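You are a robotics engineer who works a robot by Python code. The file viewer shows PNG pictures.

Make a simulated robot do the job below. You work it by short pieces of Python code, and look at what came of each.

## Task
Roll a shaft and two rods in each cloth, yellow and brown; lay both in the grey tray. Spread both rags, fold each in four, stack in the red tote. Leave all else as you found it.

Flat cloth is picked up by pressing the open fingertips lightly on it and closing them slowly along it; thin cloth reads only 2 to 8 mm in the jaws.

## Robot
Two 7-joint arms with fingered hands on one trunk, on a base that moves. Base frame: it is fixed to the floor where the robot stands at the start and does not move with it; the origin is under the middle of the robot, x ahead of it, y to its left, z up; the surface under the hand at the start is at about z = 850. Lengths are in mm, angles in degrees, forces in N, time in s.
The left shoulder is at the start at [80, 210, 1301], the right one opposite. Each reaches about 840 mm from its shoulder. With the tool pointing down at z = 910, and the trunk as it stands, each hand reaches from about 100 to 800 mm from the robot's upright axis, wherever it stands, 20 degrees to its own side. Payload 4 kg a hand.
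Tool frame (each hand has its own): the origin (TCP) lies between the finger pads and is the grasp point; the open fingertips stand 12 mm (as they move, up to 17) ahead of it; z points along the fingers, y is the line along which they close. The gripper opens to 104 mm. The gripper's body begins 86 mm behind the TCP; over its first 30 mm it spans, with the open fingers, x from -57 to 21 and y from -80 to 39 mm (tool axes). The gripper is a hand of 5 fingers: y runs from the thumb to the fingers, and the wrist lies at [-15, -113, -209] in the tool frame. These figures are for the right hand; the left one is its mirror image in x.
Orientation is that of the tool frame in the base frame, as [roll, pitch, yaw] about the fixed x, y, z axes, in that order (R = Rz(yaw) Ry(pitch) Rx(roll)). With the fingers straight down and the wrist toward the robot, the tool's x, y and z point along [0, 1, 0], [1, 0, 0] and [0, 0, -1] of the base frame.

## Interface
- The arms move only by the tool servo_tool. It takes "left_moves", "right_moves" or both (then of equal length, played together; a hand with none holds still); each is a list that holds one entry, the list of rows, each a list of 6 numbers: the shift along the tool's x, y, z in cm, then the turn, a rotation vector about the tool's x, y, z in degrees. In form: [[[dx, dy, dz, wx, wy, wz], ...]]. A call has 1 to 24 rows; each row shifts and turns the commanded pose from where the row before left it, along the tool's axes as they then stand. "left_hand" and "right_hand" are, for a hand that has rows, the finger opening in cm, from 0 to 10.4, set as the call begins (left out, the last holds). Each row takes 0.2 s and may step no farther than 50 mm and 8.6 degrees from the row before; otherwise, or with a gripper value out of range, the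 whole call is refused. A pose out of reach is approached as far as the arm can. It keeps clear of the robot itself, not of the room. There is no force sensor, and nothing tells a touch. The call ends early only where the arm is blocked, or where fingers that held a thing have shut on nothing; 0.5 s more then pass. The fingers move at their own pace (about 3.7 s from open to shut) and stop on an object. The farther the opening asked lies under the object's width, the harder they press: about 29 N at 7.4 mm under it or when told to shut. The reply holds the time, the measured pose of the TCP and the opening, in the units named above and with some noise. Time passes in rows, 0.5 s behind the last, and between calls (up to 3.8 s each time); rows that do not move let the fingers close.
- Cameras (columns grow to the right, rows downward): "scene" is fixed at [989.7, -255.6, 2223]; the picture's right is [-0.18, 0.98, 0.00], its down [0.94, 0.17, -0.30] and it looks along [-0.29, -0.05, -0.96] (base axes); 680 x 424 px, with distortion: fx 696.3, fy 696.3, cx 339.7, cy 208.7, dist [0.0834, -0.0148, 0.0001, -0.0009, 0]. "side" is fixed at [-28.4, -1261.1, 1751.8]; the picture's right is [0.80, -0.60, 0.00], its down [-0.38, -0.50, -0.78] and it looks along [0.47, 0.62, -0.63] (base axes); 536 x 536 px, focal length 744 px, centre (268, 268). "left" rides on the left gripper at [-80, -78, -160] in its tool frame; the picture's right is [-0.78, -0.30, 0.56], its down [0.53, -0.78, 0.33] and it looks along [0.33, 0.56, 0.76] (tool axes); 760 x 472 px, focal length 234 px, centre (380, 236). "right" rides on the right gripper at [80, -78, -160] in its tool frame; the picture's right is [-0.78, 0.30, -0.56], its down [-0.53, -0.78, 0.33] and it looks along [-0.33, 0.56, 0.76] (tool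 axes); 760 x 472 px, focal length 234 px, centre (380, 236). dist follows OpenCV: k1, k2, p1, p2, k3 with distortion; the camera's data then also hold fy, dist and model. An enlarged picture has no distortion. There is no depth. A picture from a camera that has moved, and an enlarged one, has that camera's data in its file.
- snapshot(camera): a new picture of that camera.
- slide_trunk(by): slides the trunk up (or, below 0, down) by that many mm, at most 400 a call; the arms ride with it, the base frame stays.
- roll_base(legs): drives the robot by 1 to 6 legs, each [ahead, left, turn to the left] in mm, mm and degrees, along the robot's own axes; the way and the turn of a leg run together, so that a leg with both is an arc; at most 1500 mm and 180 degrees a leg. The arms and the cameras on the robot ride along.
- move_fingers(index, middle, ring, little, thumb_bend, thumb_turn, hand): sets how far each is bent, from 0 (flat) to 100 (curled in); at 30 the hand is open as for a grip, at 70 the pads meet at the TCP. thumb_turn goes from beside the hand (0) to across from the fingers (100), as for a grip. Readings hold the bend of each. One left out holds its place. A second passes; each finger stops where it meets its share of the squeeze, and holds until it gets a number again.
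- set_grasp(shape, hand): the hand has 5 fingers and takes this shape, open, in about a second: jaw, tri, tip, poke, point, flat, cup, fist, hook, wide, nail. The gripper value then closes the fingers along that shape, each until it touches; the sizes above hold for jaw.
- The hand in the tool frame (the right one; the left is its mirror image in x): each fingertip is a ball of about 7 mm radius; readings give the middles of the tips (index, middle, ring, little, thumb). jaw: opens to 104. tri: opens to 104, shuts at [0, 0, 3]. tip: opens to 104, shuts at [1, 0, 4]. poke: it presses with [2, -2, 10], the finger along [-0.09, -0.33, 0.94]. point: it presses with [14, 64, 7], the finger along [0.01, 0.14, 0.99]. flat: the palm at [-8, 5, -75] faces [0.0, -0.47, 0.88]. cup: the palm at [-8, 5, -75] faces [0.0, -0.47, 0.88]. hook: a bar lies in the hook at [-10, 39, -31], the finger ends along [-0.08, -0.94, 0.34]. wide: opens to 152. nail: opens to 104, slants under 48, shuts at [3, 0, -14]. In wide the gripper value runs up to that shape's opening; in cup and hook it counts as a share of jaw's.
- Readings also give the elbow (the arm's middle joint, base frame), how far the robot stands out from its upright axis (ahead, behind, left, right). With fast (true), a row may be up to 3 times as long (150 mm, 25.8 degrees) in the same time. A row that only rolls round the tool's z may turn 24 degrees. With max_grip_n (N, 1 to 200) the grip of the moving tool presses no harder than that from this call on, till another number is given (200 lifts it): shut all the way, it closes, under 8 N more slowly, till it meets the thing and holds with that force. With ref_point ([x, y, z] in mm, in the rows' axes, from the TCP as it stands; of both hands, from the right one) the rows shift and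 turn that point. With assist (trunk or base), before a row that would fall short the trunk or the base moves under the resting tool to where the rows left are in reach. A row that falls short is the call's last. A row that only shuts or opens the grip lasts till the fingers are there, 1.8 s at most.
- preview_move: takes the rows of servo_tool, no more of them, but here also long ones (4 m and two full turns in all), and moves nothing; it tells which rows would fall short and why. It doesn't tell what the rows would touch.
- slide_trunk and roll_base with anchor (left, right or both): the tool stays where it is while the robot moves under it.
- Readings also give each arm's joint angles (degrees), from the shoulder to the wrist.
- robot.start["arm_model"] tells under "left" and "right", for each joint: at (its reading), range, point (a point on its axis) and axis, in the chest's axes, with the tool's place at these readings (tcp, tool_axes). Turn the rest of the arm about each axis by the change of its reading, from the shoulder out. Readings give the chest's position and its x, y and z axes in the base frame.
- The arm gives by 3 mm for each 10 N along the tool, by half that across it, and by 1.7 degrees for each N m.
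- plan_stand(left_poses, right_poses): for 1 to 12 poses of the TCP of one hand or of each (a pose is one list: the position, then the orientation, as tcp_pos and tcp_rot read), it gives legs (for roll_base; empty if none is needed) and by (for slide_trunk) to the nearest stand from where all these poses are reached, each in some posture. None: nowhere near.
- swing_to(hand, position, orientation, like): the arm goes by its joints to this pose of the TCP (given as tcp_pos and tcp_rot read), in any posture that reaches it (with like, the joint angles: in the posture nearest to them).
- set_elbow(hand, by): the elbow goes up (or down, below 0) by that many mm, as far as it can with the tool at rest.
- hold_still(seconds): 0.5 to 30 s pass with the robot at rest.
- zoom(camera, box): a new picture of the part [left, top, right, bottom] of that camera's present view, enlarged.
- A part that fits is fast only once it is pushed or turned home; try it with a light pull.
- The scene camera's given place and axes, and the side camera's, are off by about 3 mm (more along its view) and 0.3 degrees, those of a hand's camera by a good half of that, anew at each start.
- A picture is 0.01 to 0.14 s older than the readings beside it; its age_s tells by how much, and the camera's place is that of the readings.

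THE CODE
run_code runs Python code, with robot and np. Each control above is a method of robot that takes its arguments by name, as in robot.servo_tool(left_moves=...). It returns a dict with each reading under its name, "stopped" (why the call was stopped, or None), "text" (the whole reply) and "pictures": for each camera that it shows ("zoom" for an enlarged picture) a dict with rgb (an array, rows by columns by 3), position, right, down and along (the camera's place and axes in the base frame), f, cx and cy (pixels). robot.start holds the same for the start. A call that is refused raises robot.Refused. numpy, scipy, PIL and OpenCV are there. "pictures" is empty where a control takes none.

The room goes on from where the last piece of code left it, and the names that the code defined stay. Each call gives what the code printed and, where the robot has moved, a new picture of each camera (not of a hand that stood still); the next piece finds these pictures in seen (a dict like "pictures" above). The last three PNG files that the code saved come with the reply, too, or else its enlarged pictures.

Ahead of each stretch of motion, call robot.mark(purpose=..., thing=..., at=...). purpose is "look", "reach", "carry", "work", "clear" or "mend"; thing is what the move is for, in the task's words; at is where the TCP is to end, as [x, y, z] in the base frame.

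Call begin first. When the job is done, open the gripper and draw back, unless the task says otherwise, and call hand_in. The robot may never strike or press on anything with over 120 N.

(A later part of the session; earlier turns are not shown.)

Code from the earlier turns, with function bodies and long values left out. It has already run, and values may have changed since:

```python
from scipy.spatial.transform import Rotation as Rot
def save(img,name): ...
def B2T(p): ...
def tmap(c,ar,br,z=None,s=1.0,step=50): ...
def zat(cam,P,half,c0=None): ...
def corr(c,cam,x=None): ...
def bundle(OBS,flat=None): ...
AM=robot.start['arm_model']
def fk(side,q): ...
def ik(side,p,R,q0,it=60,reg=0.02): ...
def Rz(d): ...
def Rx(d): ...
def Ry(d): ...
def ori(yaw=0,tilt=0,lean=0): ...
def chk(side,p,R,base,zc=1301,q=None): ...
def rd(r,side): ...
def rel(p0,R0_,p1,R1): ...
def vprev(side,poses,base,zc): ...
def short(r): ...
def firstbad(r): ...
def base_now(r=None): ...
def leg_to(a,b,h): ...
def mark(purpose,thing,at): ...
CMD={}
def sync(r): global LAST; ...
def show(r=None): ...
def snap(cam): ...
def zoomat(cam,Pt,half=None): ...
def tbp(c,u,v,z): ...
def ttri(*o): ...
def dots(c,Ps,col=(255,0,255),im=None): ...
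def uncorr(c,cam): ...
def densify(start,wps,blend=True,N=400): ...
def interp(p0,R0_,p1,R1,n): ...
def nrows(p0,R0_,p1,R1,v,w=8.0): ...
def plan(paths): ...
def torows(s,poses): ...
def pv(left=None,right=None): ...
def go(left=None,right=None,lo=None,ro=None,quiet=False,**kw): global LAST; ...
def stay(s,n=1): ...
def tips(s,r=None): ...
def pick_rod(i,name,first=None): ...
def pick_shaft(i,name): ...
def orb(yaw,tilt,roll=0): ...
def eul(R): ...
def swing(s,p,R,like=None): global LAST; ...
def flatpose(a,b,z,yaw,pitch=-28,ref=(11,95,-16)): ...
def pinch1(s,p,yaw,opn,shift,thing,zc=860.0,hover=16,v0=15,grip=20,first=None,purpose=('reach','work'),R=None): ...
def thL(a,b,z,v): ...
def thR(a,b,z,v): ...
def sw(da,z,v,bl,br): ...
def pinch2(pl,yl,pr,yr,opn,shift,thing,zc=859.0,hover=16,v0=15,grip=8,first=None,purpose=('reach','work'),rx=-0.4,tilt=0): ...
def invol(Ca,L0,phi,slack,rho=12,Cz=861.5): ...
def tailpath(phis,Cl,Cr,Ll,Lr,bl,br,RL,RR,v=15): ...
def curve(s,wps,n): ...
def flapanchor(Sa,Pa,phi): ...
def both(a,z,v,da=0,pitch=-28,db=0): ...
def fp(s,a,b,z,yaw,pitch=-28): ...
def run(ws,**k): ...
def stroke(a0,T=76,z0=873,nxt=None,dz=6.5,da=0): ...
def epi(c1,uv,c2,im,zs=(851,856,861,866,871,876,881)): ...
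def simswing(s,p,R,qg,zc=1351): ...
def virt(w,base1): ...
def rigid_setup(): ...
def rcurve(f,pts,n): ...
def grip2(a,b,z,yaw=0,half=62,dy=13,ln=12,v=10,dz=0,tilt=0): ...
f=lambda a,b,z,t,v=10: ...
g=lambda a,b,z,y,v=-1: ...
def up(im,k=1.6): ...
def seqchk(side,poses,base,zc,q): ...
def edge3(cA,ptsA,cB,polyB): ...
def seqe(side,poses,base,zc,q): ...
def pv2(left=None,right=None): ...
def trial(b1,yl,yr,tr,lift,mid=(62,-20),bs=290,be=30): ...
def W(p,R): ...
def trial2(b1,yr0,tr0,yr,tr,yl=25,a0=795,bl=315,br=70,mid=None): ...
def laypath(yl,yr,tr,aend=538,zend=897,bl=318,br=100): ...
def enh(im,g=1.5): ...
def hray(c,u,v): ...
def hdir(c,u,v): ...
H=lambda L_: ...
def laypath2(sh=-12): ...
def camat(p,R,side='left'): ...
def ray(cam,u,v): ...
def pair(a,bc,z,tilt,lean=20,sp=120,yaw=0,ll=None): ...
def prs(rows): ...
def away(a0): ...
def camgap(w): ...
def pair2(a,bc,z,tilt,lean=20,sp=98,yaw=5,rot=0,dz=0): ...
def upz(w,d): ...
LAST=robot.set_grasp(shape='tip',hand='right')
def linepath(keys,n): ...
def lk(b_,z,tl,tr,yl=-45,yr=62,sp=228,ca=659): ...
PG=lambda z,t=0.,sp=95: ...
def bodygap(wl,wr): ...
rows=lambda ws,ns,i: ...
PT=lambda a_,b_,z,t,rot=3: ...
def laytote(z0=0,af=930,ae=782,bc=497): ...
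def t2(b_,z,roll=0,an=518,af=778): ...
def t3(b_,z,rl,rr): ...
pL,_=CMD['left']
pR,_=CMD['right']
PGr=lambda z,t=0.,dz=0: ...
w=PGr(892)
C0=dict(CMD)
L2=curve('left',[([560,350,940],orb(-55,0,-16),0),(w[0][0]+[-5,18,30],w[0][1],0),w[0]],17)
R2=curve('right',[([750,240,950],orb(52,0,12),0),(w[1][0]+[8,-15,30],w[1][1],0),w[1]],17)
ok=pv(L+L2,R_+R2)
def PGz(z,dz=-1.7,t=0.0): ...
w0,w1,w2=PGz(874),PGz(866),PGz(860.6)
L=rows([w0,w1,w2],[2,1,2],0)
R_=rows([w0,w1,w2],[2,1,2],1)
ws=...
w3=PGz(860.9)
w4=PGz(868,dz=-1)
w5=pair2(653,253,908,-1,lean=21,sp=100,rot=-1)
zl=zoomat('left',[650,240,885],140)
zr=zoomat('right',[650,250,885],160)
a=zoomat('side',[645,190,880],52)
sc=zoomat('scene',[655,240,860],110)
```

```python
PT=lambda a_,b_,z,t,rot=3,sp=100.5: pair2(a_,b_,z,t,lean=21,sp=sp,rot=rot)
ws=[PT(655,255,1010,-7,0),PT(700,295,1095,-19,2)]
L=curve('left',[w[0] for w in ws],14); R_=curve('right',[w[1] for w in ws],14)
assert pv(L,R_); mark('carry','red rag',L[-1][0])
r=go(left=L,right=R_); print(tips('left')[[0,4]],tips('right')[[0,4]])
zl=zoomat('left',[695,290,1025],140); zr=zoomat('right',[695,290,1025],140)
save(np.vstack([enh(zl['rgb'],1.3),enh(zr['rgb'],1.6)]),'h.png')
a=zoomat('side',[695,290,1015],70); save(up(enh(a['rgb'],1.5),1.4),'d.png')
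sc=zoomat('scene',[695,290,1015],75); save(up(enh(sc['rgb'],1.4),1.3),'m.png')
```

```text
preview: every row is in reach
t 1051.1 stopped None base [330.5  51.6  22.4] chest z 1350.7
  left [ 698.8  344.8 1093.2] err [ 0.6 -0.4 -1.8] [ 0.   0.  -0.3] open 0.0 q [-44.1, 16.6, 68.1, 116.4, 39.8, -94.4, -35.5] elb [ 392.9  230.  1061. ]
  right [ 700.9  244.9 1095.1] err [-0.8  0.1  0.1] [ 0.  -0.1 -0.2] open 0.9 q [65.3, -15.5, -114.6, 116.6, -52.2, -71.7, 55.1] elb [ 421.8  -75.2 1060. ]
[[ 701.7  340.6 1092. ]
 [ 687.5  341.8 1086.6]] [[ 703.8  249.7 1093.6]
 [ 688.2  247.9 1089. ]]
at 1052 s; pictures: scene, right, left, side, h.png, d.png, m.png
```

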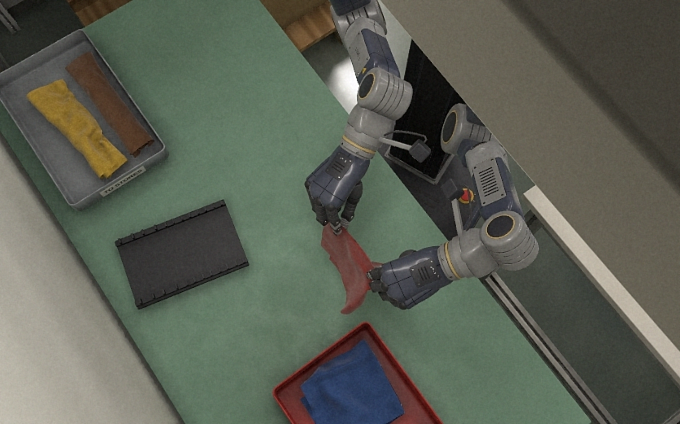

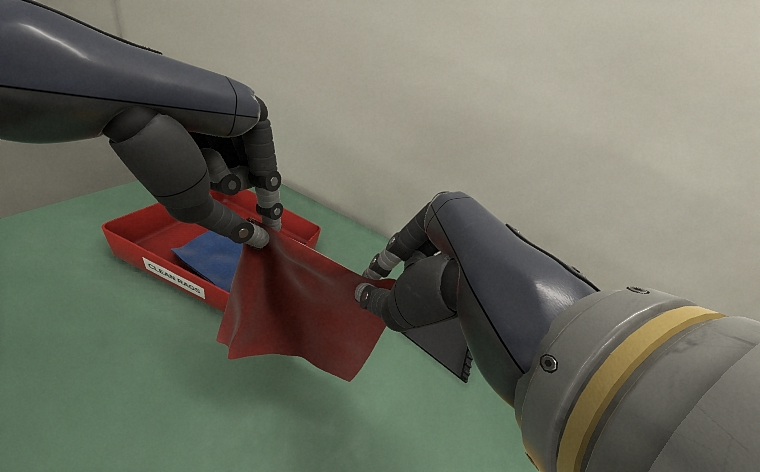

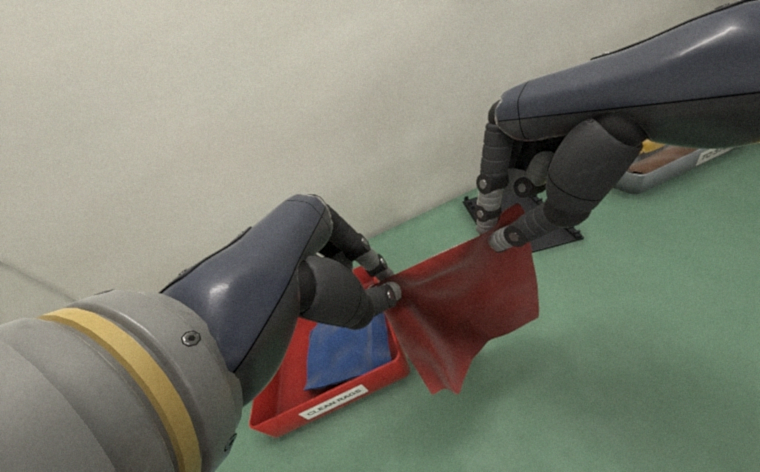

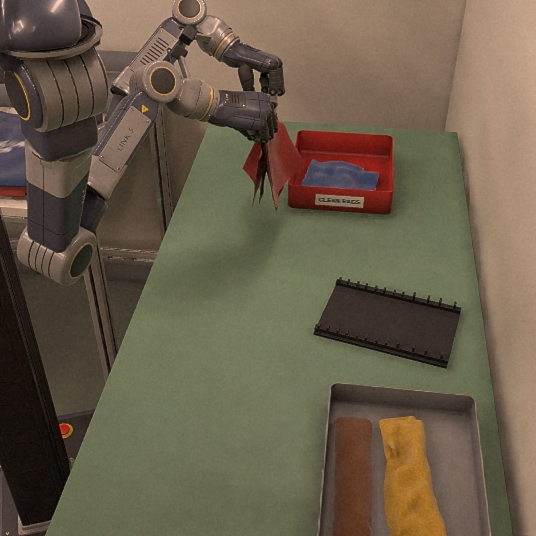

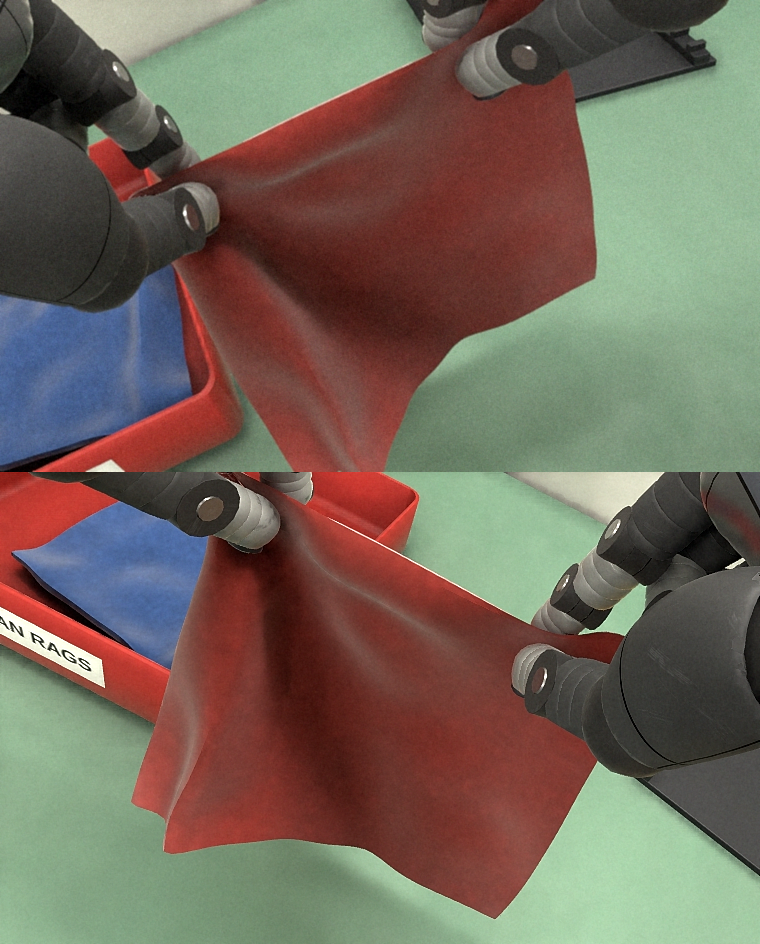

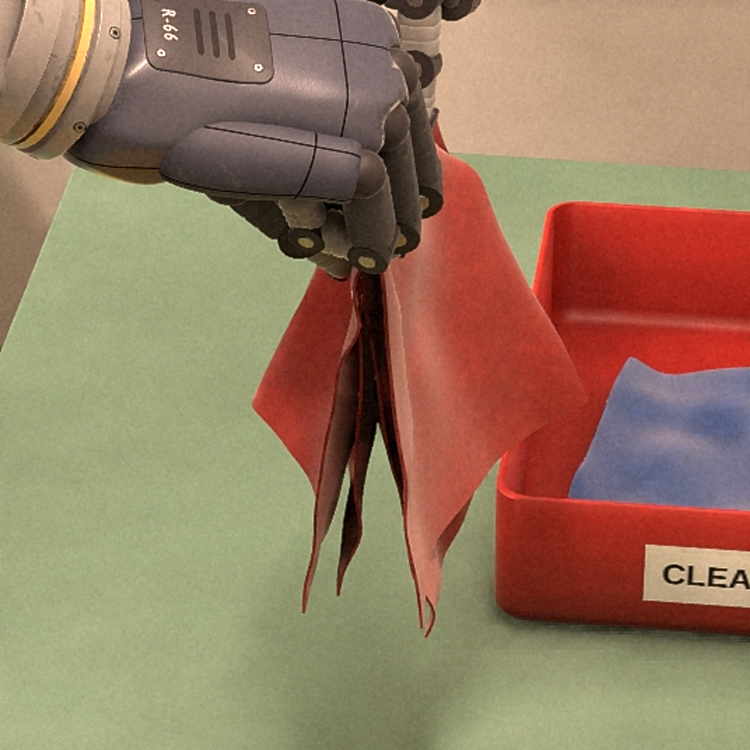

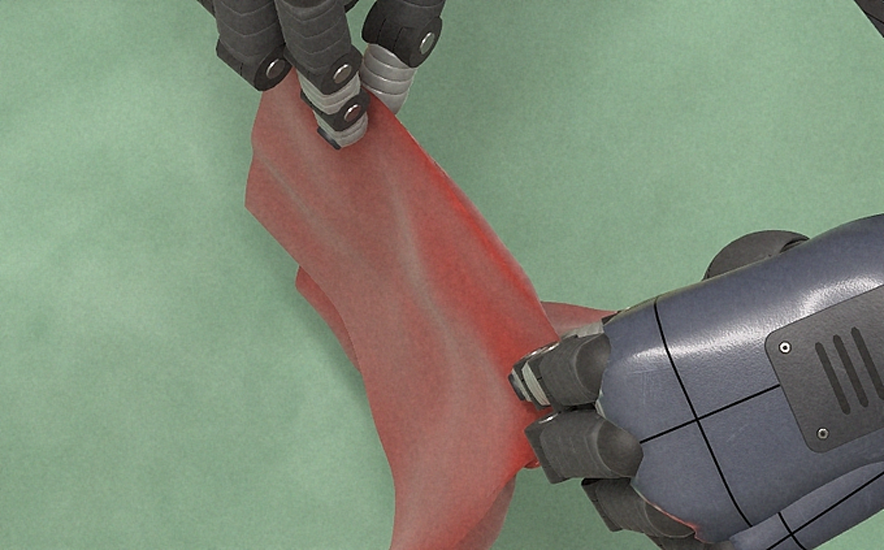

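```python
zl=zoomat('left',[680,310,1000],150); zr=zoomat('right',[680,310,1000],150); a=zoomat('side',[695,290,1015],70); sc=zoomat('scene',[695,310,1000],80)
save(np.vstack([enh(zl['rgb'],1.3),enh(zr['rgb'],1.6)]),'h.png'); save(np.hstack([enh(a['rgb'],1.5),np.pad(enh(sc['rgb'],1.4),((0,536-sc['rgb'].shape[0]),(0,0),(0,0)))]),'d.png')
cl=snap('left'); cr=snap('right'); cs=snap('scene'); cd=snap('side')
print('near-left A',ttri((cl,459,393),(cr,229,359)),'B',ttri((cl,433,393),(cr,216,341)))
print('near-right',ttri((cl,538,316),(cr,349,381)))
print('far-left',ttri((cs,344,313),(cd,303,165)))
```

```text
near-left A (array([643.5, 328.9, 975.9]), array([0.2, 0.2])) B (array([652.7, 351.5, 972.6]), array([0.7, 0.7]))
near-right (array([680.9, 217.1, 963.6]), array([0.4, 0.4]))
far-left (array([762.9, 355.2, 975.6]), array([0.8, 0.8]))
at 1052 s; pictures: h.png, d.png
```

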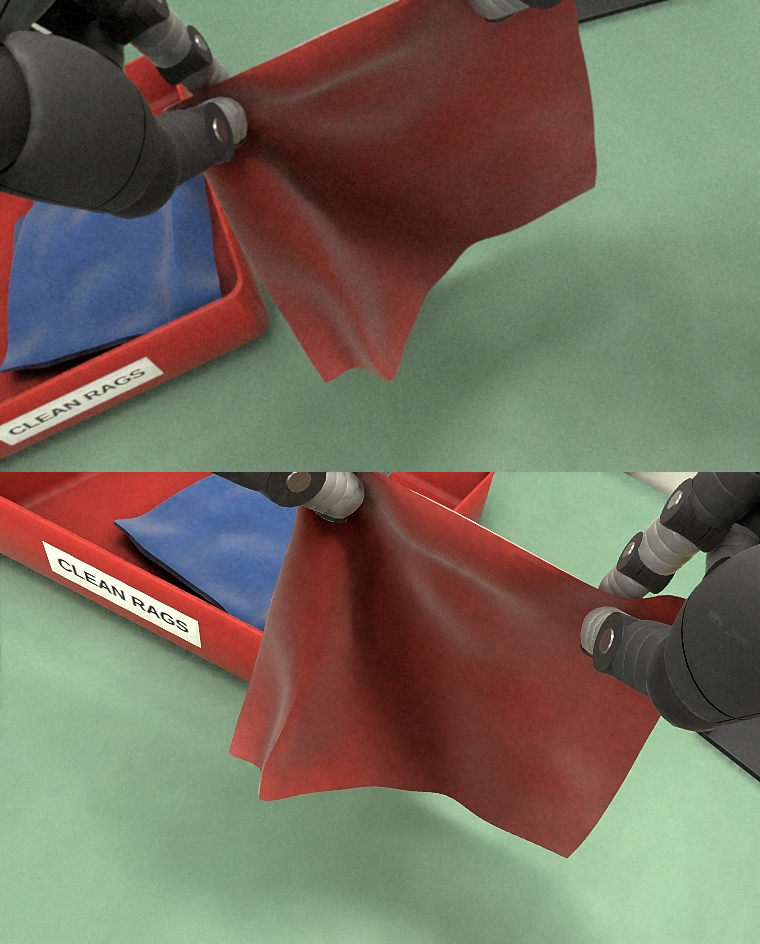

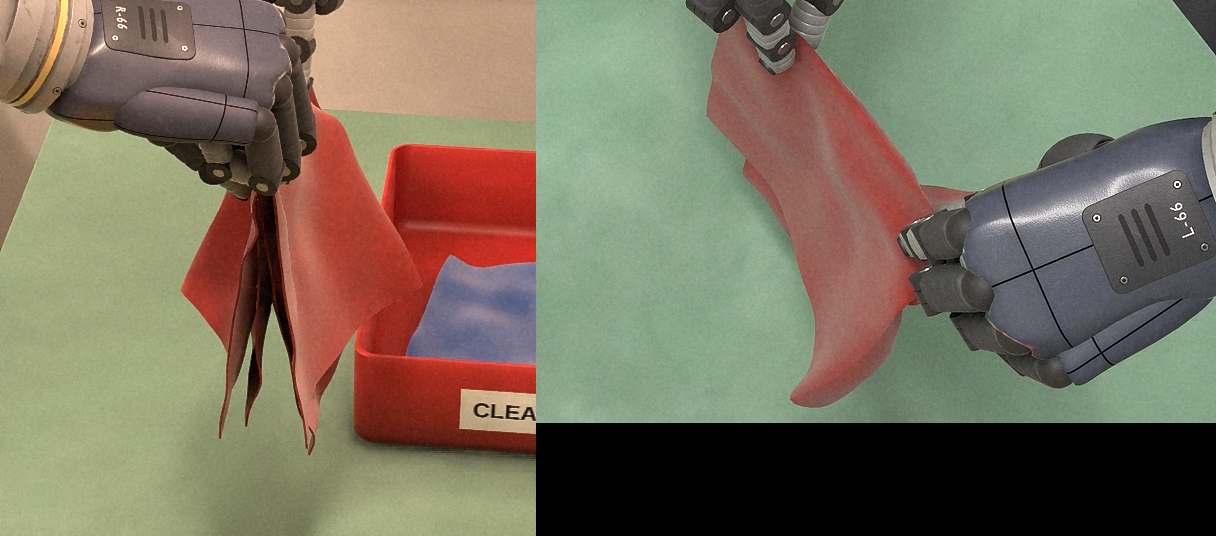

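```python
for af,t0 in ((945,-36),(940,-33),(935,-30)):
    ws=[PT(820,440,1100,-27,3),PT(af,486,1075,t0,1),PT(af,486,1030,t0,0),PT(af,486,995,t0,0),PT(af-36,486,960,-27,1),PT(848,486,925,-16,2),PT(783,486,897,-6,3)]
    r=pv2([w[0] for w in ws],[w[1] for w in ws])
```

```text
preview: left hand would fall short: row 4, 5 (row 4: joint 4 at its end (1 is at the shoulder); short by 28.0 mm and 0.0 degrees; another posture of the arm reaches the last pose; with assist the robot looks for a place from which the rows are in reach) right hand would fall short: row 2, 3, 4, 5, 6, 7 (row 2: joint 1, 2 at its end (1 is at the shoulder); short by 63.0 mm and 4.0 degrees; the last pose is in reach with the trunk moved by 50.0 mm; with assist the robot looks for a place from which the rows are in reach)
preview: left hand would fall short: row 4 (row 4: joint 4 at its end (1 is at the shoulder); short by 18.0 mm and 0.0 degrees; another posture of the arm reaches the last pose; with assist the robot looks for a place from which the rows are in reach) right hand would fall short: row 2, 3, 4, 5, 6, 7 (row 2: joint 1, 2 at its end (1 is at the shoulder); short by 61.0 mm and 3.0 degrees; the last pose is in reach with the trunk moved by 50.0 mm; with assist the robot looks for a place from which the rows are in reach)
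preview: left hand would fall short: row 4 (row 4: joint 4 at its end (1 is at the shoulder); short by 8.0 mm and 0.0 degrees; another posture of the arm reaches the last pose; with assist the robot looks for a place from which the rows are in reach) right hand would fall short: row 2, 3, 4, 5, 6, 7 (row 2: joint 1, 2 at its end (1 is at the shoulder); short by 57.0 mm and 1.0 degrees; the last pose is in reach with the trunk moved by 50.0 mm; with assist the robot looks for a place from which the rows are in reach)
at 1052 s; pictures: scene, side
```

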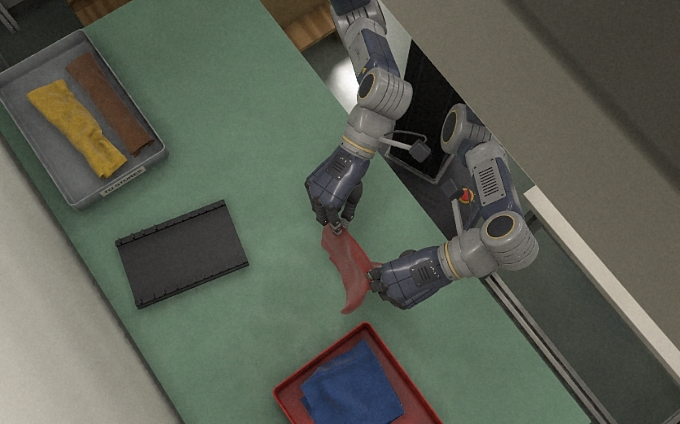

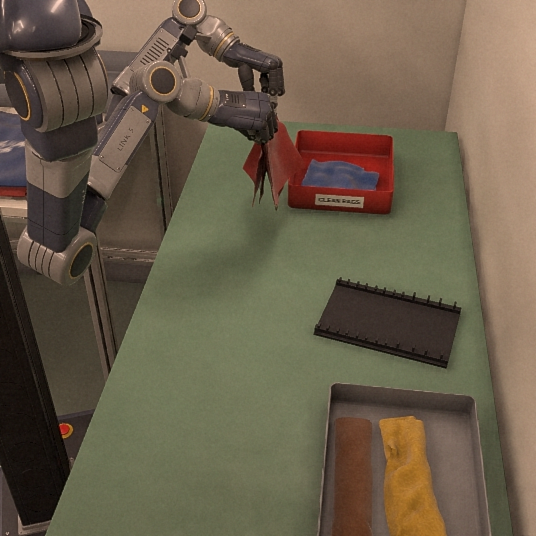

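```python
tail=[PT(932,486,1075,-30,2),PT(932,486,1030,-30,2),PT(932,486,1000,-30,2),PT(896,486,962,-26,2),PT(848,486,925,-16,2),PT(783,486,897,-6,3)]
opts={'left first':[PT(700,450,1095,-19,2)],
'fwd first':[PT(830,290,1095,-19,2)],
'fwd first, less tilt':[PT(760,280,1070,-5,2),PT(850,330,1070,-10,2)],
'right':[PT(740,230,1070,-10,2),PT(850,300,1070,-15,2)],
'down':[PT(690,285,1010,-6,2),PT(790,290,1020,-10,2),PT(860,340,1075,-20,2)],
'turn':[PT(720,310,1090,-19,25),PT(820,400,1090,-22,25)],
'turn2':[PT(720,310,1090,-19,-15),PT(820,400,1090,-22,-10)]}
for k,v in opts.items():
    ws=v+tail; print(k); r=pv2([w[0] for w in ws],[w[1] for w in ws])
```

```text
left first
preview: right hand would fall short: row 2, 3, 4, 5, 6, 7 (row 2: joint 1, 2 at its end (1 is at the shoulder); short by 62.0 mm and 3.0 degrees; the last pose is in reach with the trunk moved by 50.0 mm; with assist the robot looks for a place from which the rows are in reach)
fwd first
preview: right hand would fall short: row 2, 3, 4, 5, 6, 7 (row 2: joint 1, 2 at its end (1 is at the shoulder); short by 72.0 mm and 3.0 degrees; the last pose is in reach with the trunk moved by 50.0 mm; with assist the robot looks for a place from which the rows are in reach)
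fwd first, less tilt
preview: right hand would fall short: row 3, 4, 5, 6, 7, 8 (row 3: joint 1, 2 at its end (1 is at the shoulder); short by 89.0 mm and 10.0 degrees; the last pose is in reach with the trunk moved by 50.0 mm; with assist the robot looks for a place from which the rows are in reach)
right
preview: right hand would fall short: row 3, 4, 5, 6, 7, 8 (row 3: joint 1, 2 at its end (1 is at the shoulder); short by 83.0 mm and 6.0 degrees; the last pose is in reach with the trunk moved by 50.0 mm; with assist the robot looks for a place from which the rows are in reach)
down
preview: right hand would fall short: row 4, 5, 6, 7, 8, 9 (row 4: joint 1, 2 at its end (1 is at the shoulder); short by 77.0 mm and 4.0 degrees; the last pose is in reach with the trunk moved by 50.0 mm; with assist the robot looks for a place from which the rows are in reach)
turn
preview: right hand would fall short: row 3, 4, 5, 6, 7, 8 (row 3: joint 1, 2 at its end (1 is at the shoulder); short by 78.0 mm and 15.0 degrees; the last pose is in reach with the trunk moved by 50.0 mm; with assist the robot looks for a place from which the rows are in reach)
turn2
preview: right hand would fall short: row 3, 4, 5, 6, 7, 8 (row 3: joint 1, 2 at its end (1 is at the shoulder); short by 58.0 mm and 6.0 degrees; the last pose is in reach with the trunk moved by 50.0 mm; with assist the robot looks for a place from which the rows are in reach)
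at 1052 s; pictures: scene, side
```

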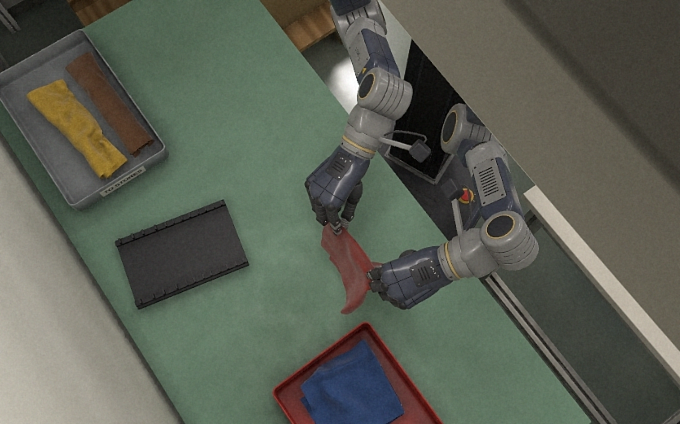

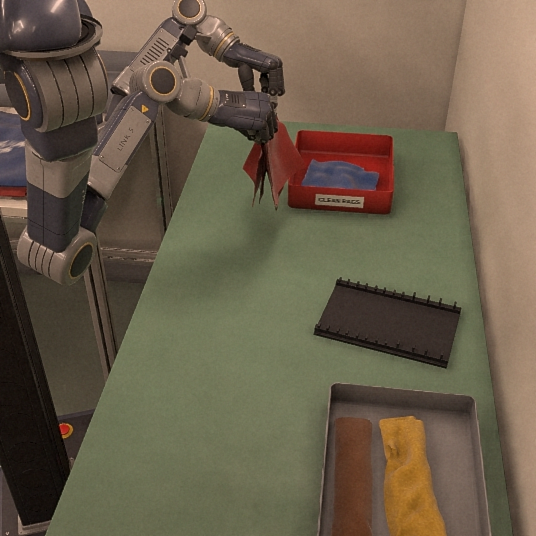

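```python
q=np.array(LAST['right_joint angles'],float); b0=base_now(); zc=LAST['chest position'][2]
def fk6(side,q):
    o=fk(side,q); return o
o=fk('right',q); print([np.shape(x) for x in o])
```

```text
[(3,), (3, 3), (7, 3), (7, 3)]
at 1052 s; pictures: none, as the robot has not moved
```

```python
def selfmotion(side,q,sign,n=400,step=2.0):
    q=np.array(q,float); p0,R0_,_,_=fk(side,q); rg=np.array(AM[side]['range']); out=[]; prev=None
    for k in range(n):
        pc,Rc,P,A=fk(side,q); J=np.vstack([np.cross(A,pc-P).T,200*A.T])*np.pi/180
        v=np.linalg.svd(J)[2][-1]
        if prev is None: v=v*np.sign(v[1])*sign
        elif v@prev<0: v=-v
        prev=v; e=np.r_[p0-pc,200*Rot.from_matrix(R0_@Rc.T).as_rotvec()]
        q=q+step*v+np.linalg.pinv(J)@e; out.append((q.copy(),P[3].copy(),P[5].copy()))
        if (q<rg[:,0]).any() or (q>rg[:,1]).any(): break
    return out
for sg in (1,-1):
    o=selfmotion('right',q,sg); print('dir',sg,len(o))
    for x in o[::max(1,len(o)//16)]+[o[-1]]: print('  ',x[0].round().astype(int).tolist(),'elb',x[1].round(),'wr',x[2].round())
```

```text
dir 1 23
   [66, -15, -116, 117, -52, -72, 56] elb [  32. -151. -291.] wr [ 219.    5. -115.]
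   [67, -14, -117, 117, -52, -73, 56] elb [  34. -153. -292.] wr [ 219.    5. -115.]
   [69, -14, -119, 117, -51, -73, 56] elb [  37. -155. -293.] wr [ 219.    5. -115.]
   [70, -13, -120, 117, -51, -74, 57] elb [  39. -157. -293.] wr [ 219.    5. -115.]
   [71, -13, -122, 117, -51, -74, 57] elb [  42. -159. -294.] wr [ 219.    5. -115.]
   [72, -13, -123, 117, -51, -74, 57] elb [  44. -161. -294.] wr [ 219.    5. -115.]
   [73, -12, -125, 117, -51, -75, 58] elb [  46. -162. -295.] wr [ 219.    5. -115.]
   [74, -12, -126, 117, -50, -75, 58] elb [  48. -164. -295.] wr [ 219.    5. -115.]
   [76, -11, -128, 117, -50, -75, 58] elb [  50. -165. -296.] wr [ 219.    5. -115.]
   [77, -11, -129, 117, -50, -76, 58] elb [  51. -167. -296.] wr [ 219.    5. -115.]
   [78, -11, -131, 117, -50, -76, 59] elb [  53. -168. -296.] wr [ 219.    5. -115.]
   [80, -11, -132, 117, -50, -76, 59] elb [  55. -169. -297.] wr [ 219.    5. -115.]
   [81, -10, -134, 117, -49, -76, 59] elb [  56. -170. -297.] wr [ 219.    5. -115.]
   [82, -10, -135, 117, -49, -77, 59] elb [  58. -171. -297.] wr [ 219.    5. -115.]
   [83, -10, -136, 117, -49, -77, 60] elb [  59. -173. -297.] wr [ 219.    5. -115.]
   [85, -10, -138, 117, -49, -77, 60] elb [  60. -174. -298.] wr [ 219.    5. -115.]
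   [86, -9, -139, 117, -49, -77, 60] elb [  62. -174. -298.] wr [ 219.    5. -115.]
   [87, -9, -141, 117, -49, -78, 60] elb [  63. -175. -298.] wr [ 219.    5. -115.]
   [89, -9, -142, 117, -49, -78, 60] elb [  64. -176. -298.] wr [ 219.    5. -115.]
   [90, -9, -144, 117, -49, -78, 61] elb [  65. -177. -298.] wr [ 219.    5. -115.]
   [91, -9, -145, 117, -48, -78, 61] elb [  67. -178. -298.] wr [ 219.    5. -115.]
   [93, -9, -147, 117, -48, -78, 61] elb [  68. -179. -299.] wr [ 219.    5. -115.]
   [94, -9, -148, 117, -48, -79, 61] elb [  69. -180. -299.] wr [ 219.    5. -115.]
   [94, -9, -148, 117, -48, -79, 61] elb [  69. -180. -299.] wr [ 219.    5. -115.]
dir -1 46
   [64, -16, -113, 117, -52, -71, 55] elb [  32. -151. -291.] wr [ 219.    5. -115.]
   [62, -17, -110, 117, -53, -70, 54] elb [  26. -146. -289.] wr [ 219.    5. -115.]
   [61, -19, -108, 117, -54, -69, 53] elb [  20. -141. -287.] wr [ 219.    5. -115.]
   [59, -21, -105, 117, -54, -67, 51] elb [  13. -135. -284.] wr [ 219.    5. -115.]
   [58, -23, -103, 117, -55, -66, 50] elb [   6. -128. -280.] wr [ 219.    5. -115.]
   [57, -25, -100, 117, -56, -64, 49] elb [  -2. -121. -276.] wr [ 219.    5. -115.]
   [56, -27, -98, 117, -57, -62, 48] elb [  -9. -113. -271.] wr [ 219.    5. -115.]
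   [55, -29, -96, 117, -57, -60, 46] elb [ -17. -105. -266.] wr [ 219.    5. -115.]
   [55, -32, -95, 117, -58, -58, 45] elb [ -24.  -97. -259.] wr [ 219.    5. -115.]
   [55, -34, -93, 117, -59, -56, 43] elb [ -32.  -88. -252.] wr [ 219.    5. -115.]
   [54, -37, -91, 117, -59, -54, 42] elb [ -39.  -80. -245.] wr [ 219.    5. -115.]
   [54, -39, -90, 117, -60, -52, 40] elb [ -45.  -71. -237.] wr [ 219.    5. -115.]
   [54, -42, -88, 117, -61, -49, 38] elb [ -51.  -62. -228.] wr [ 219.    5. -115.]
   [55, -44, -87, 117, -61, -47, 37] elb [ -57.  -54. -219.] wr [ 219.    5. -115.]
   [55, -47, -85, 117, -61, -45, 35] elb [ -62.  -45. -210.] wr [ 219.    5. -115.]
   [55, -49, -84, 117, -62, -43, 33] elb [ -66.  -37. -200.] wr [ 219.    5. -115.]
   [56, -52, -83, 117, -62, -41, 32] elb [ -70.  -29. -190.] wr [ 219.    5. -115.]
   [56, -54, -81, 117, -62, -39, 30] elb [ -73.  -21. -179.] wr [ 219.    5. -115.]
   [56, -56, -80, 117, -62, -36, 28] elb [ -76.  -13. -169.] wr [ 219.    5. -115.]
   [57, -59, -79, 117, -62, -34, 26] elb [ -78.   -6. -158.] wr [ 219.    5. -115.]
   [58, -61, -78, 117, -62, -32, 24] elb [ -80.    1. -147.] wr [ 219.    5. -115.]
   [58, -63, -77, 117, -61, -30, 22] elb [ -81.    7. -136.] wr [ 219.    5. -115.]
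   [59, -66, -75, 117, -61, -28, 19] elb [ -81.   14. -125.] wr [ 219.    5. -115.]
   [59, -67, -75, 117, -60, -27, 18] elb [ -81.   17. -119.] wr [ 219.    5. -115.]
at 1052 s; pictures: none, as the robot has not moved
```

```python
import io,contextlib
def okp(ws):
    f=io.StringIO()
    with contextlib.redirect_stdout(f): r=pv2([w[0] for w in ws],[w[1] for w in ws])
    t=f.getvalue(); return 'right hand would' not in t,'left hand would' not in t,t
res=[]
for name,pre in {
 'back1000':[PT(655,255,1010,-7,0)],
 'back950':[PT(655,255,1010,-7,0),PT(653,253,950,-3,0)],
 'back900':[PT(655,255,1010,-7,0),PT(653,253,900,-1,0)],
 'down100':[PT(700,295,995,-19,2)],
 'down200':[PT(700,295,895,-19,2)],
 'flat':[PT(700,295,1095,0,2)],
 'near':[PT(650,250,1095,-10,2)],
 'nearR':[PT(650,150,1060,-10,2)],
 'nearR2':[PT(650,150,1010,-5,2),PT(700,80,1010,-5,2)],
 'R':[PT(720,120,1060,-10,2)],
 'lean':[pair2(690,280,1050,-10,lean=35,sp=100,rot=20)],
 }.items():
    z=pre[-1][0][0][2]
    ws=pre+[PT(790,310,min(z+20,1075),-12,2),PT(860,380,1075,-22,2)]+tail
    o=okp(ws); print(name,o[0],o[1], '' if o[0] else o[2][o[2].find('right hand'):][:130])
```

```text
back1000 True True 
back950 True True 
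back900 True True 
down100 True True 
down200 True True 
flat False True right hand would fall short: row 4, 5, 6, 7, 8, 9 (row 4: joint 1, 2 at its end (1 is at the shoulder); short by 68.0 mm and 4.0 d
near False True right hand would fall short: row 4, 5, 6, 7, 8, 9 (row 4: joint 1, 2 at its end (1 is at the shoulder); short by 68.0 mm and 4.0 d
nearR True True 
nearR2 True True 
R True True 
lean True True
at 1052 s; pictures: scene, side
```

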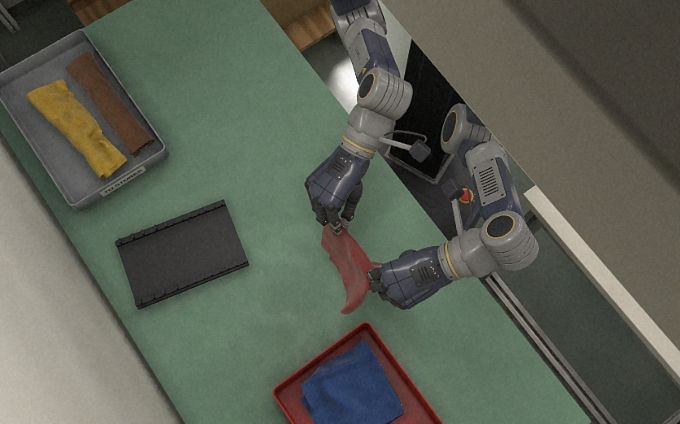

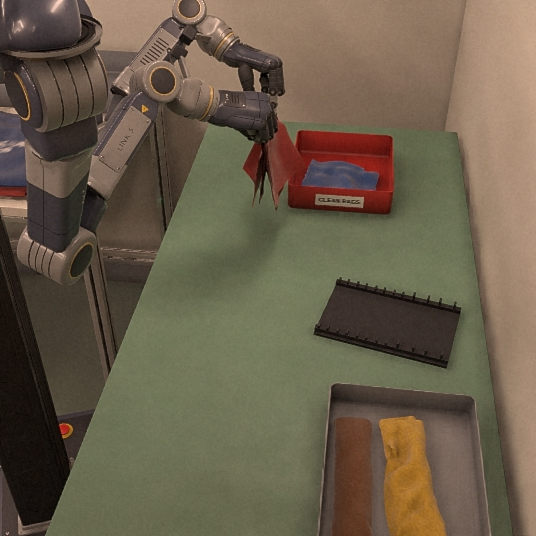

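```python
best=None
for ws in ([PT(660,235,1015,-7,0),PT(700,215,1015,-8,0),PT(790,275,1050,-14,2)],
           [PT(655,225,1010,-6,0),PT(690,190,1010,-6,0),PT(790,270,1050,-14,2)],
           [PT(650,200,1008,-5,0),PT(700,150,1010,-6,0),PT(790,260,1050,-14,2)]):
    L=curve('left',[w[0] for w in ws],16); R_=curve('right',[w[1] for w in ws],16)
    rest=[PT(860,380,1080,-22,2)]+tail
    o=okp(list(zip(L,R_))+rest); print(o[:2],o[2][:200], min(w[0][2] for w in L), min(camgap((l,r_)) for l,r_ in zip(L,R_)), max(np.linalg.norm(l[0]-r_[0]) for l,r_ in zip(L,R_)))
    if o[0] and o[1]: best=(L,R_); break
if best:
    L,R_=best; mark('carry','red rag',L[-1][0])
    r=go(left=L,right=R_); print(tips('left')[[0,4]],tips('right')[[0,4]])
    print(okp(rest))
```

```text
(True, True) preview: every row is in reach
 1015.1652293395175 78.74493807339 100.95820869575297
t 1056.7 stopped None base [330.5  51.6  22.4] chest z 1349.8
  left [ 789.3  324.4 1049. ] err [ 1.  -0.8 -1. ] [-0.1  0.3  0.1] open 0.0 q [-43.2, 28.5, 60.0, 97.7, 24.1, -84.5, -37.2] elb [ 445.7  213.  1081. ]
  right [ 790.8  224.4 1049.5] err [-1.  -0.3 -0.5] [ 0.2  0.1 -0.2] open 0.9 q [31.5, 24.4, -80.4, 109.8, -18.2, -76.4, 74.7] elb [ 603.2 -149.9 1075. ]
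[[ 792.1  320.2 1047.5]
 [ 777.4  321.3 1043.5]] [[ 793.6  229.3 1047.7]
 [ 777.6  227.4 1044.6]]
(True, True, 'preview: every row is in reach\n')
at 1057 s; pictures: scene, right, left, side
```

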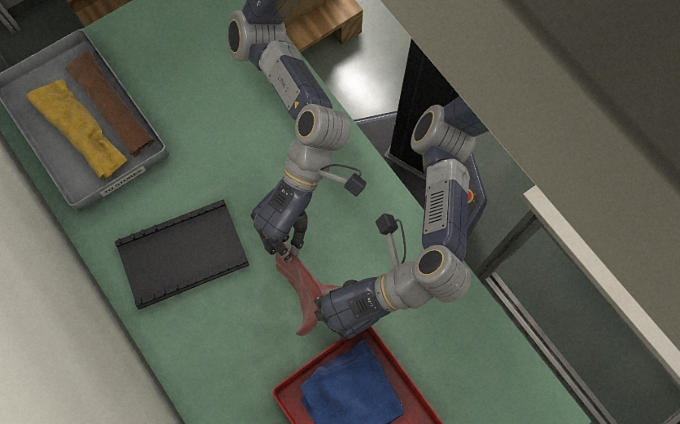

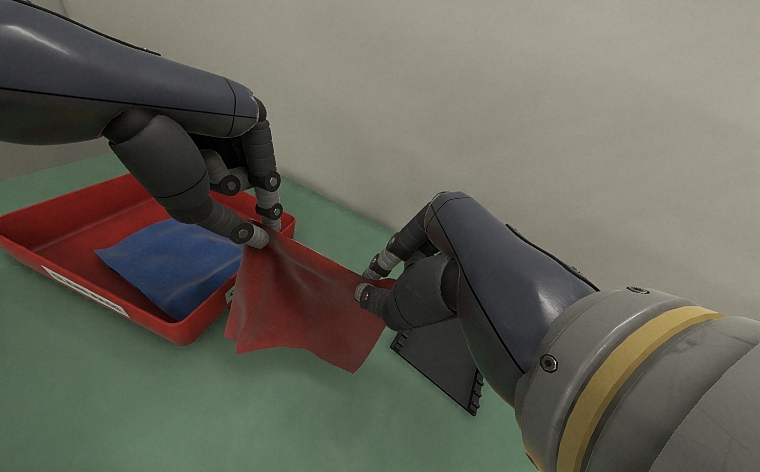

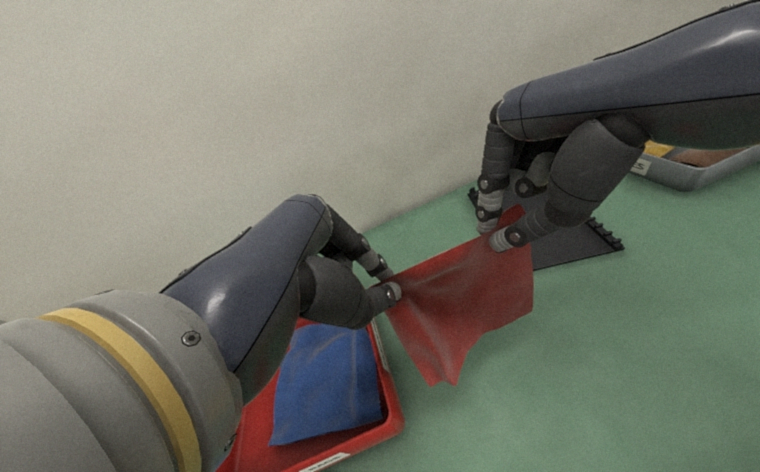

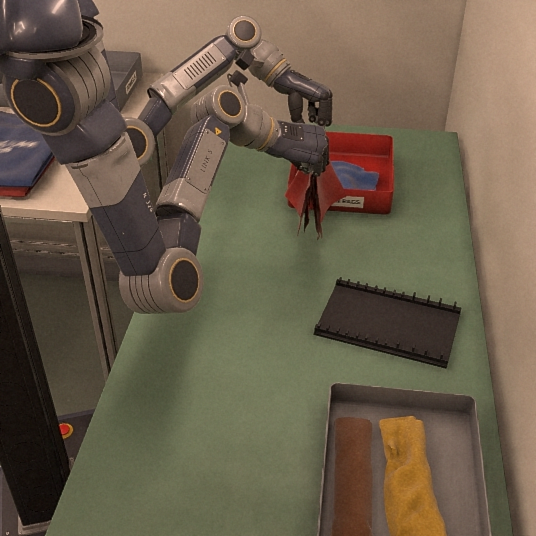

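```python
for d in (0,50):
  for af,t0,rot in ((950,-34,0),(945,-34,2),(940,-32,3),(935,-30,3)):
    ws=[upz(w,d) for w in [PT(790,275,1050,-14,2),PT(860,380,1080,-22,2),PT(af,484,1070,t0,rot),PT(af,484,1030,t0,rot),PT(af-3,484,997,t0,rot),PT(af-38,484,960,-27,2),PT(848,484,925,-16,2),PT(783,484,897,-6,3)]]
    o=okp(ws); print(d,af,o[:2],o[2][9:140])
```

```text
0 950 (True, False) left hand would fall short: row 5, 6 (row 5: joint 4 at its end (1 is at the shoulder); short by 31.0 mm and 0.0 degrees; another p
0 945 (True, True) every row is in reach

0 940 (True, True) every row is in reach

0 935 (True, True) every row is in reach

50 950 (True, True) every row is in reach

50 945 (True, True) every row is in reach

50 940 (True, True) every row is in reach

50 935 (True, True) every row is in reach
at 1057 s; pictures: scene, side
```

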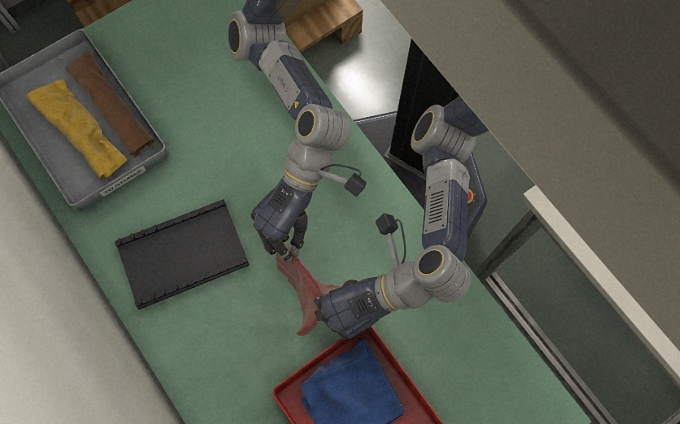

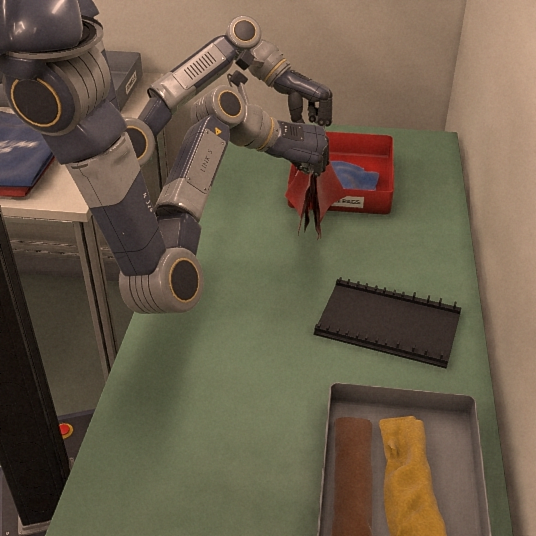

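```python
ws=[PT(850,360,1085,-22,2),PT(925,470,1085,-32,2),PT(941,484,1058,-34,2)]
L=curve('left',[w[0] for w in ws],18); R_=curve('right',[w[1] for w in ws],18)
assert pv(L,R_); mark('carry','red rag',L[-1][0])
r=go(left=L,right=R_); print(tips('left')[[0,4]],tips('right')[[0,4]])
zl=zoomat('left',[920,490,950],150); zr=zoomat('right',[920,490,950],150)
save(np.vstack([enh(zl['rgb'],1.3),enh(zr['rgb'],1.6)]),'h.png')
a=zoomat('side',[900,470,950],70); save(up(enh(a['rgb'],1.5),1.4),'d.png')
sc=zoomat('scene',[900,450,930],90); save(up(enh(sc['rgb'],1.4),1.3),'m.png')
```

```text
preview: every row is in reach
t 1061.6 stopped None base [330.5  51.6  22.4] chest z 1349.9
  left [ 938.9  535.7 1055.8] err [-0.3  1.5 -2.2] [-0.3  0.2 -0. ] open 0.0 q [5.8, 61.1, 54.7, 27.7, 30.9, -67.5, -80.8] elb [ 560.5  384.7 1194.9]
  right [ 941.5  435.6 1057.7] err [-1.2  1.8 -0.3] [ 0.1 -0.2 -0. ] open 0.9 q [-17.0, 58.0, -64.2, 41.6, -27.0, -53.5, 104.7] elb [ 691.4   33.5 1184. ]
[[ 942.1  531.5 1055.3]
 [ 930.5  532.3 1047.5]] [[ 944.7  440.5 1057. ]
 [ 930.8  438.7 1048.6]]
at 1062 s; pictures: scene, right, left, side, h.png, d.png, m.png
```

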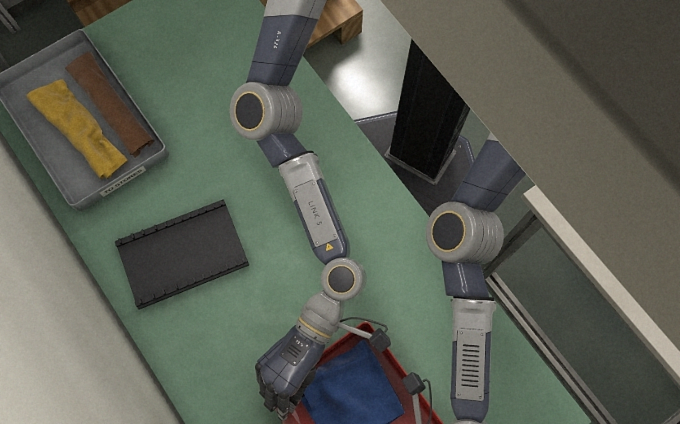

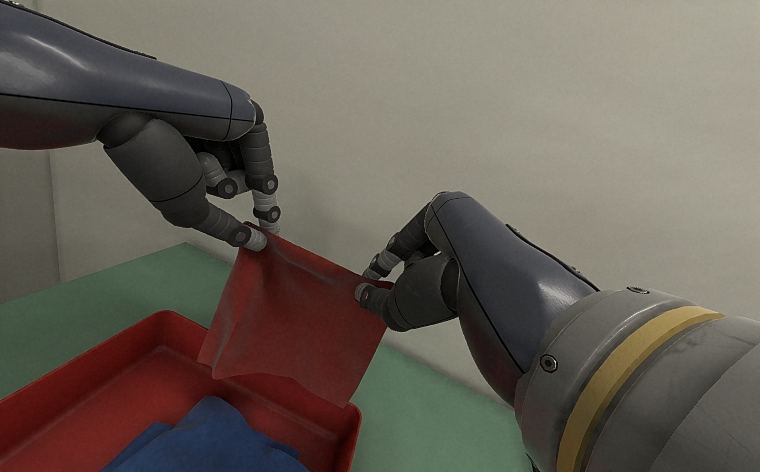

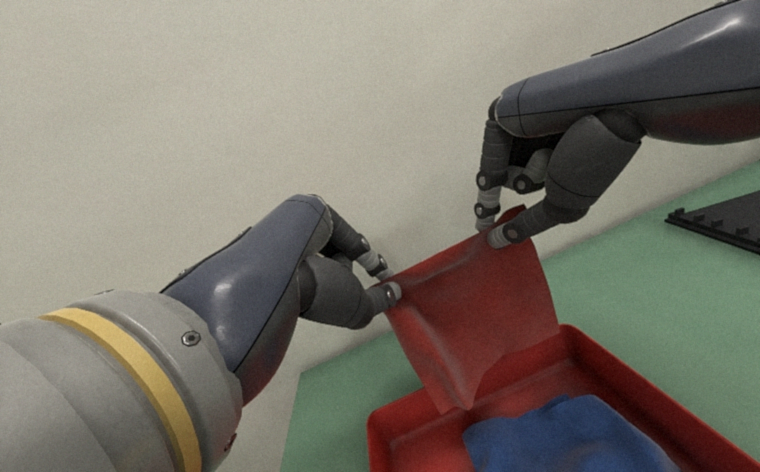

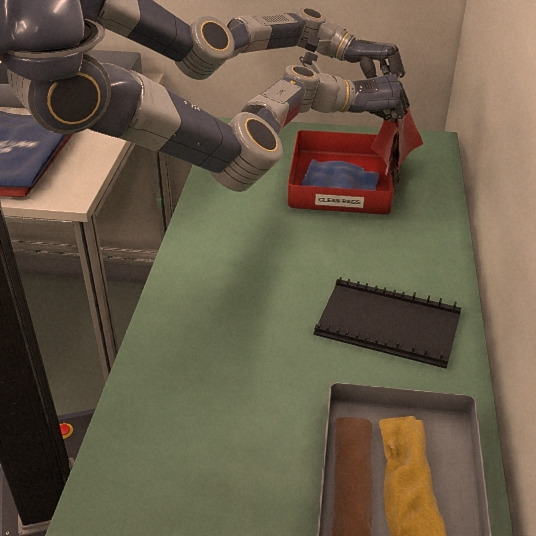

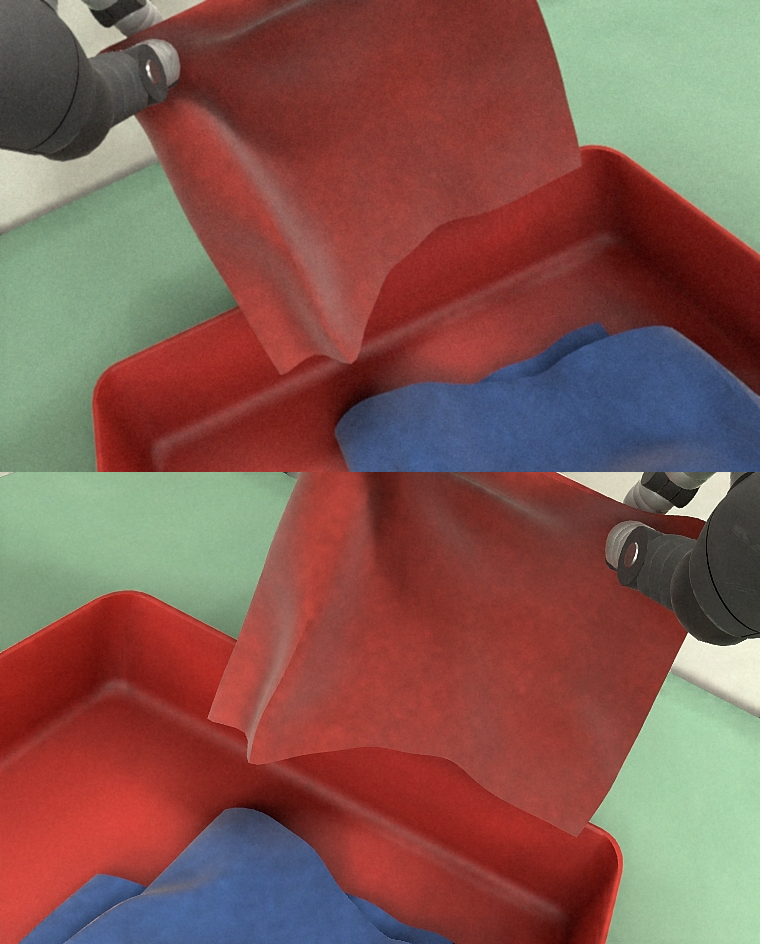

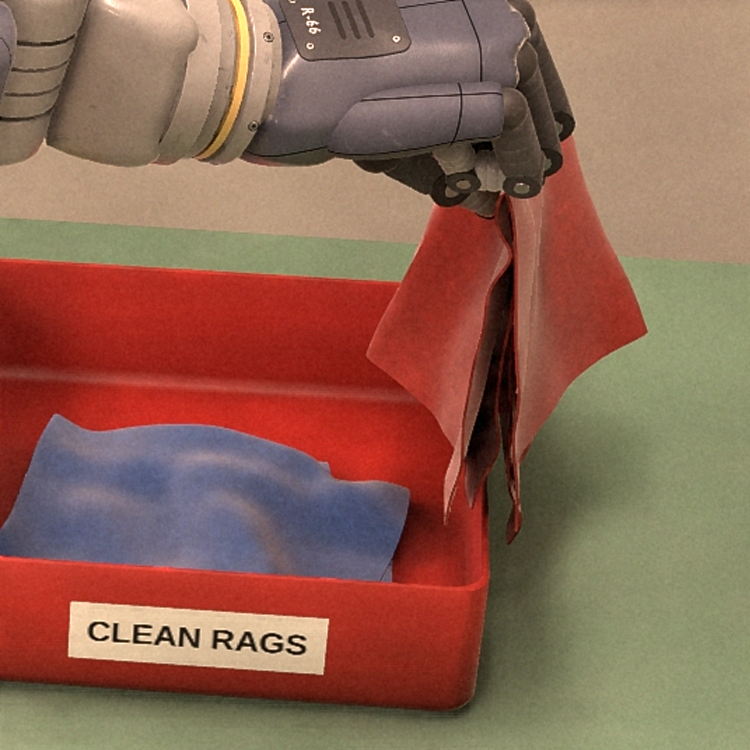

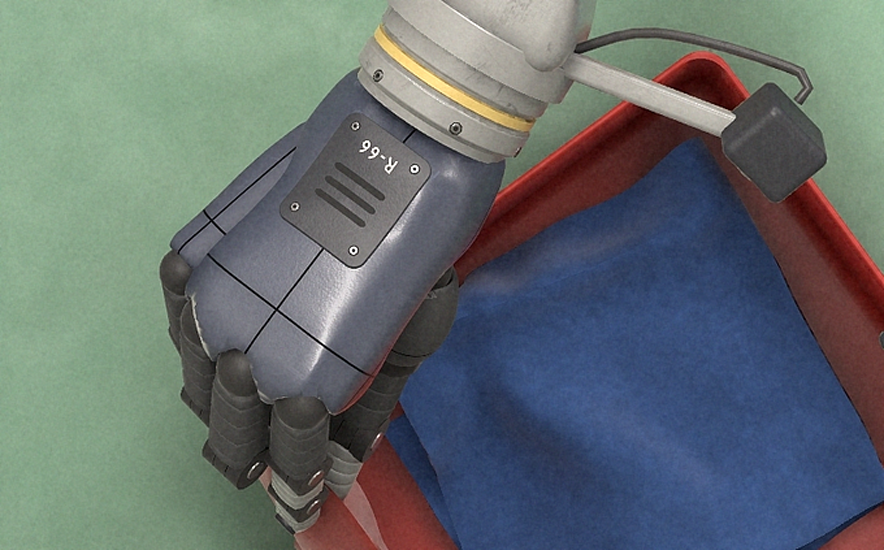

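```python
ws=[PT(936,484,1030,-34,2),PT(938,484,995,-33,2),PT(903,484,963,-27,2),PT(848,484,928,-16,2),PT(784,484,899,-6,3)]
L=curve('left',[w[0] for w in ws],23); R_=curve('right',[w[1] for w in ws],23)
print([tuple(((l[0]+r_[0])/2)[[0,2]].round().astype(int).tolist()) for l,r_ in zip(L,R_)])
assert pv(L,R_); mark('carry','red rag',L[-1][0])
r=go(left=L,right=R_); print(tips('left')[[0,4]],tips('right')[[0,4]])
zl=zoomat('left',[840,485,875],170); zr=zoomat('right',[840,485,875],170)
save(np.vstack([enh(zl['rgb'],1.5),enh(zr['rgb'],1.8)]),'h.png')
a=zoomat('side',[835,490,890],70); save(up(enh(a['rgb'],1.5),1.4),'d.png')
sc=zoomat('scene',[850,470,870],100); save(up(enh(sc['rgb'],1.5),1.3),'m.png')
```

```text
[(940, 1052), (939, 1045), (938, 1037), (937, 1027), (937, 1016), (936, 1005), (932, 993), (925, 983), (915, 974), (905, 966), (895, 958), (884, 951), (873, 944), (862, 937), (851, 931), (840, 925), (830, 920), (820, 915), (811, 911), (802, 907), (795, 904), (789, 901), (784, 899)]
preview: every row is in reach
t 1068.0 stopped None base [330.5  51.6  22.4] chest z 1350.4
  left [781.7 534.1 897.7] err [ 0.4 -0.1 -1.3] [0.1 0.1 0.2] open 0.0 q [6.3, 43.9, 49.4, 42.5, 17.4, -76.8, -68.8] elb [ 507.1  359.2 1125. ]
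  right [785.7 434.3 899.3] err [-1.   0.4  0.3] [ 0.1 -0.   0.1] open 0.9 q [-25.7, 46.0, -57.0, 42.2, -10.7, -53.7, 104.3] elb [ 639.    32.8 1134. ]
[[783.4 529.5 895.6]
 [770.2 531.6 893.1]] [[786.6 438.6 897. ]
 [772.4 435.6 896.2]]
at 1068 s; pictures: scene, right, left, side, h.png, d.png, m.png
```

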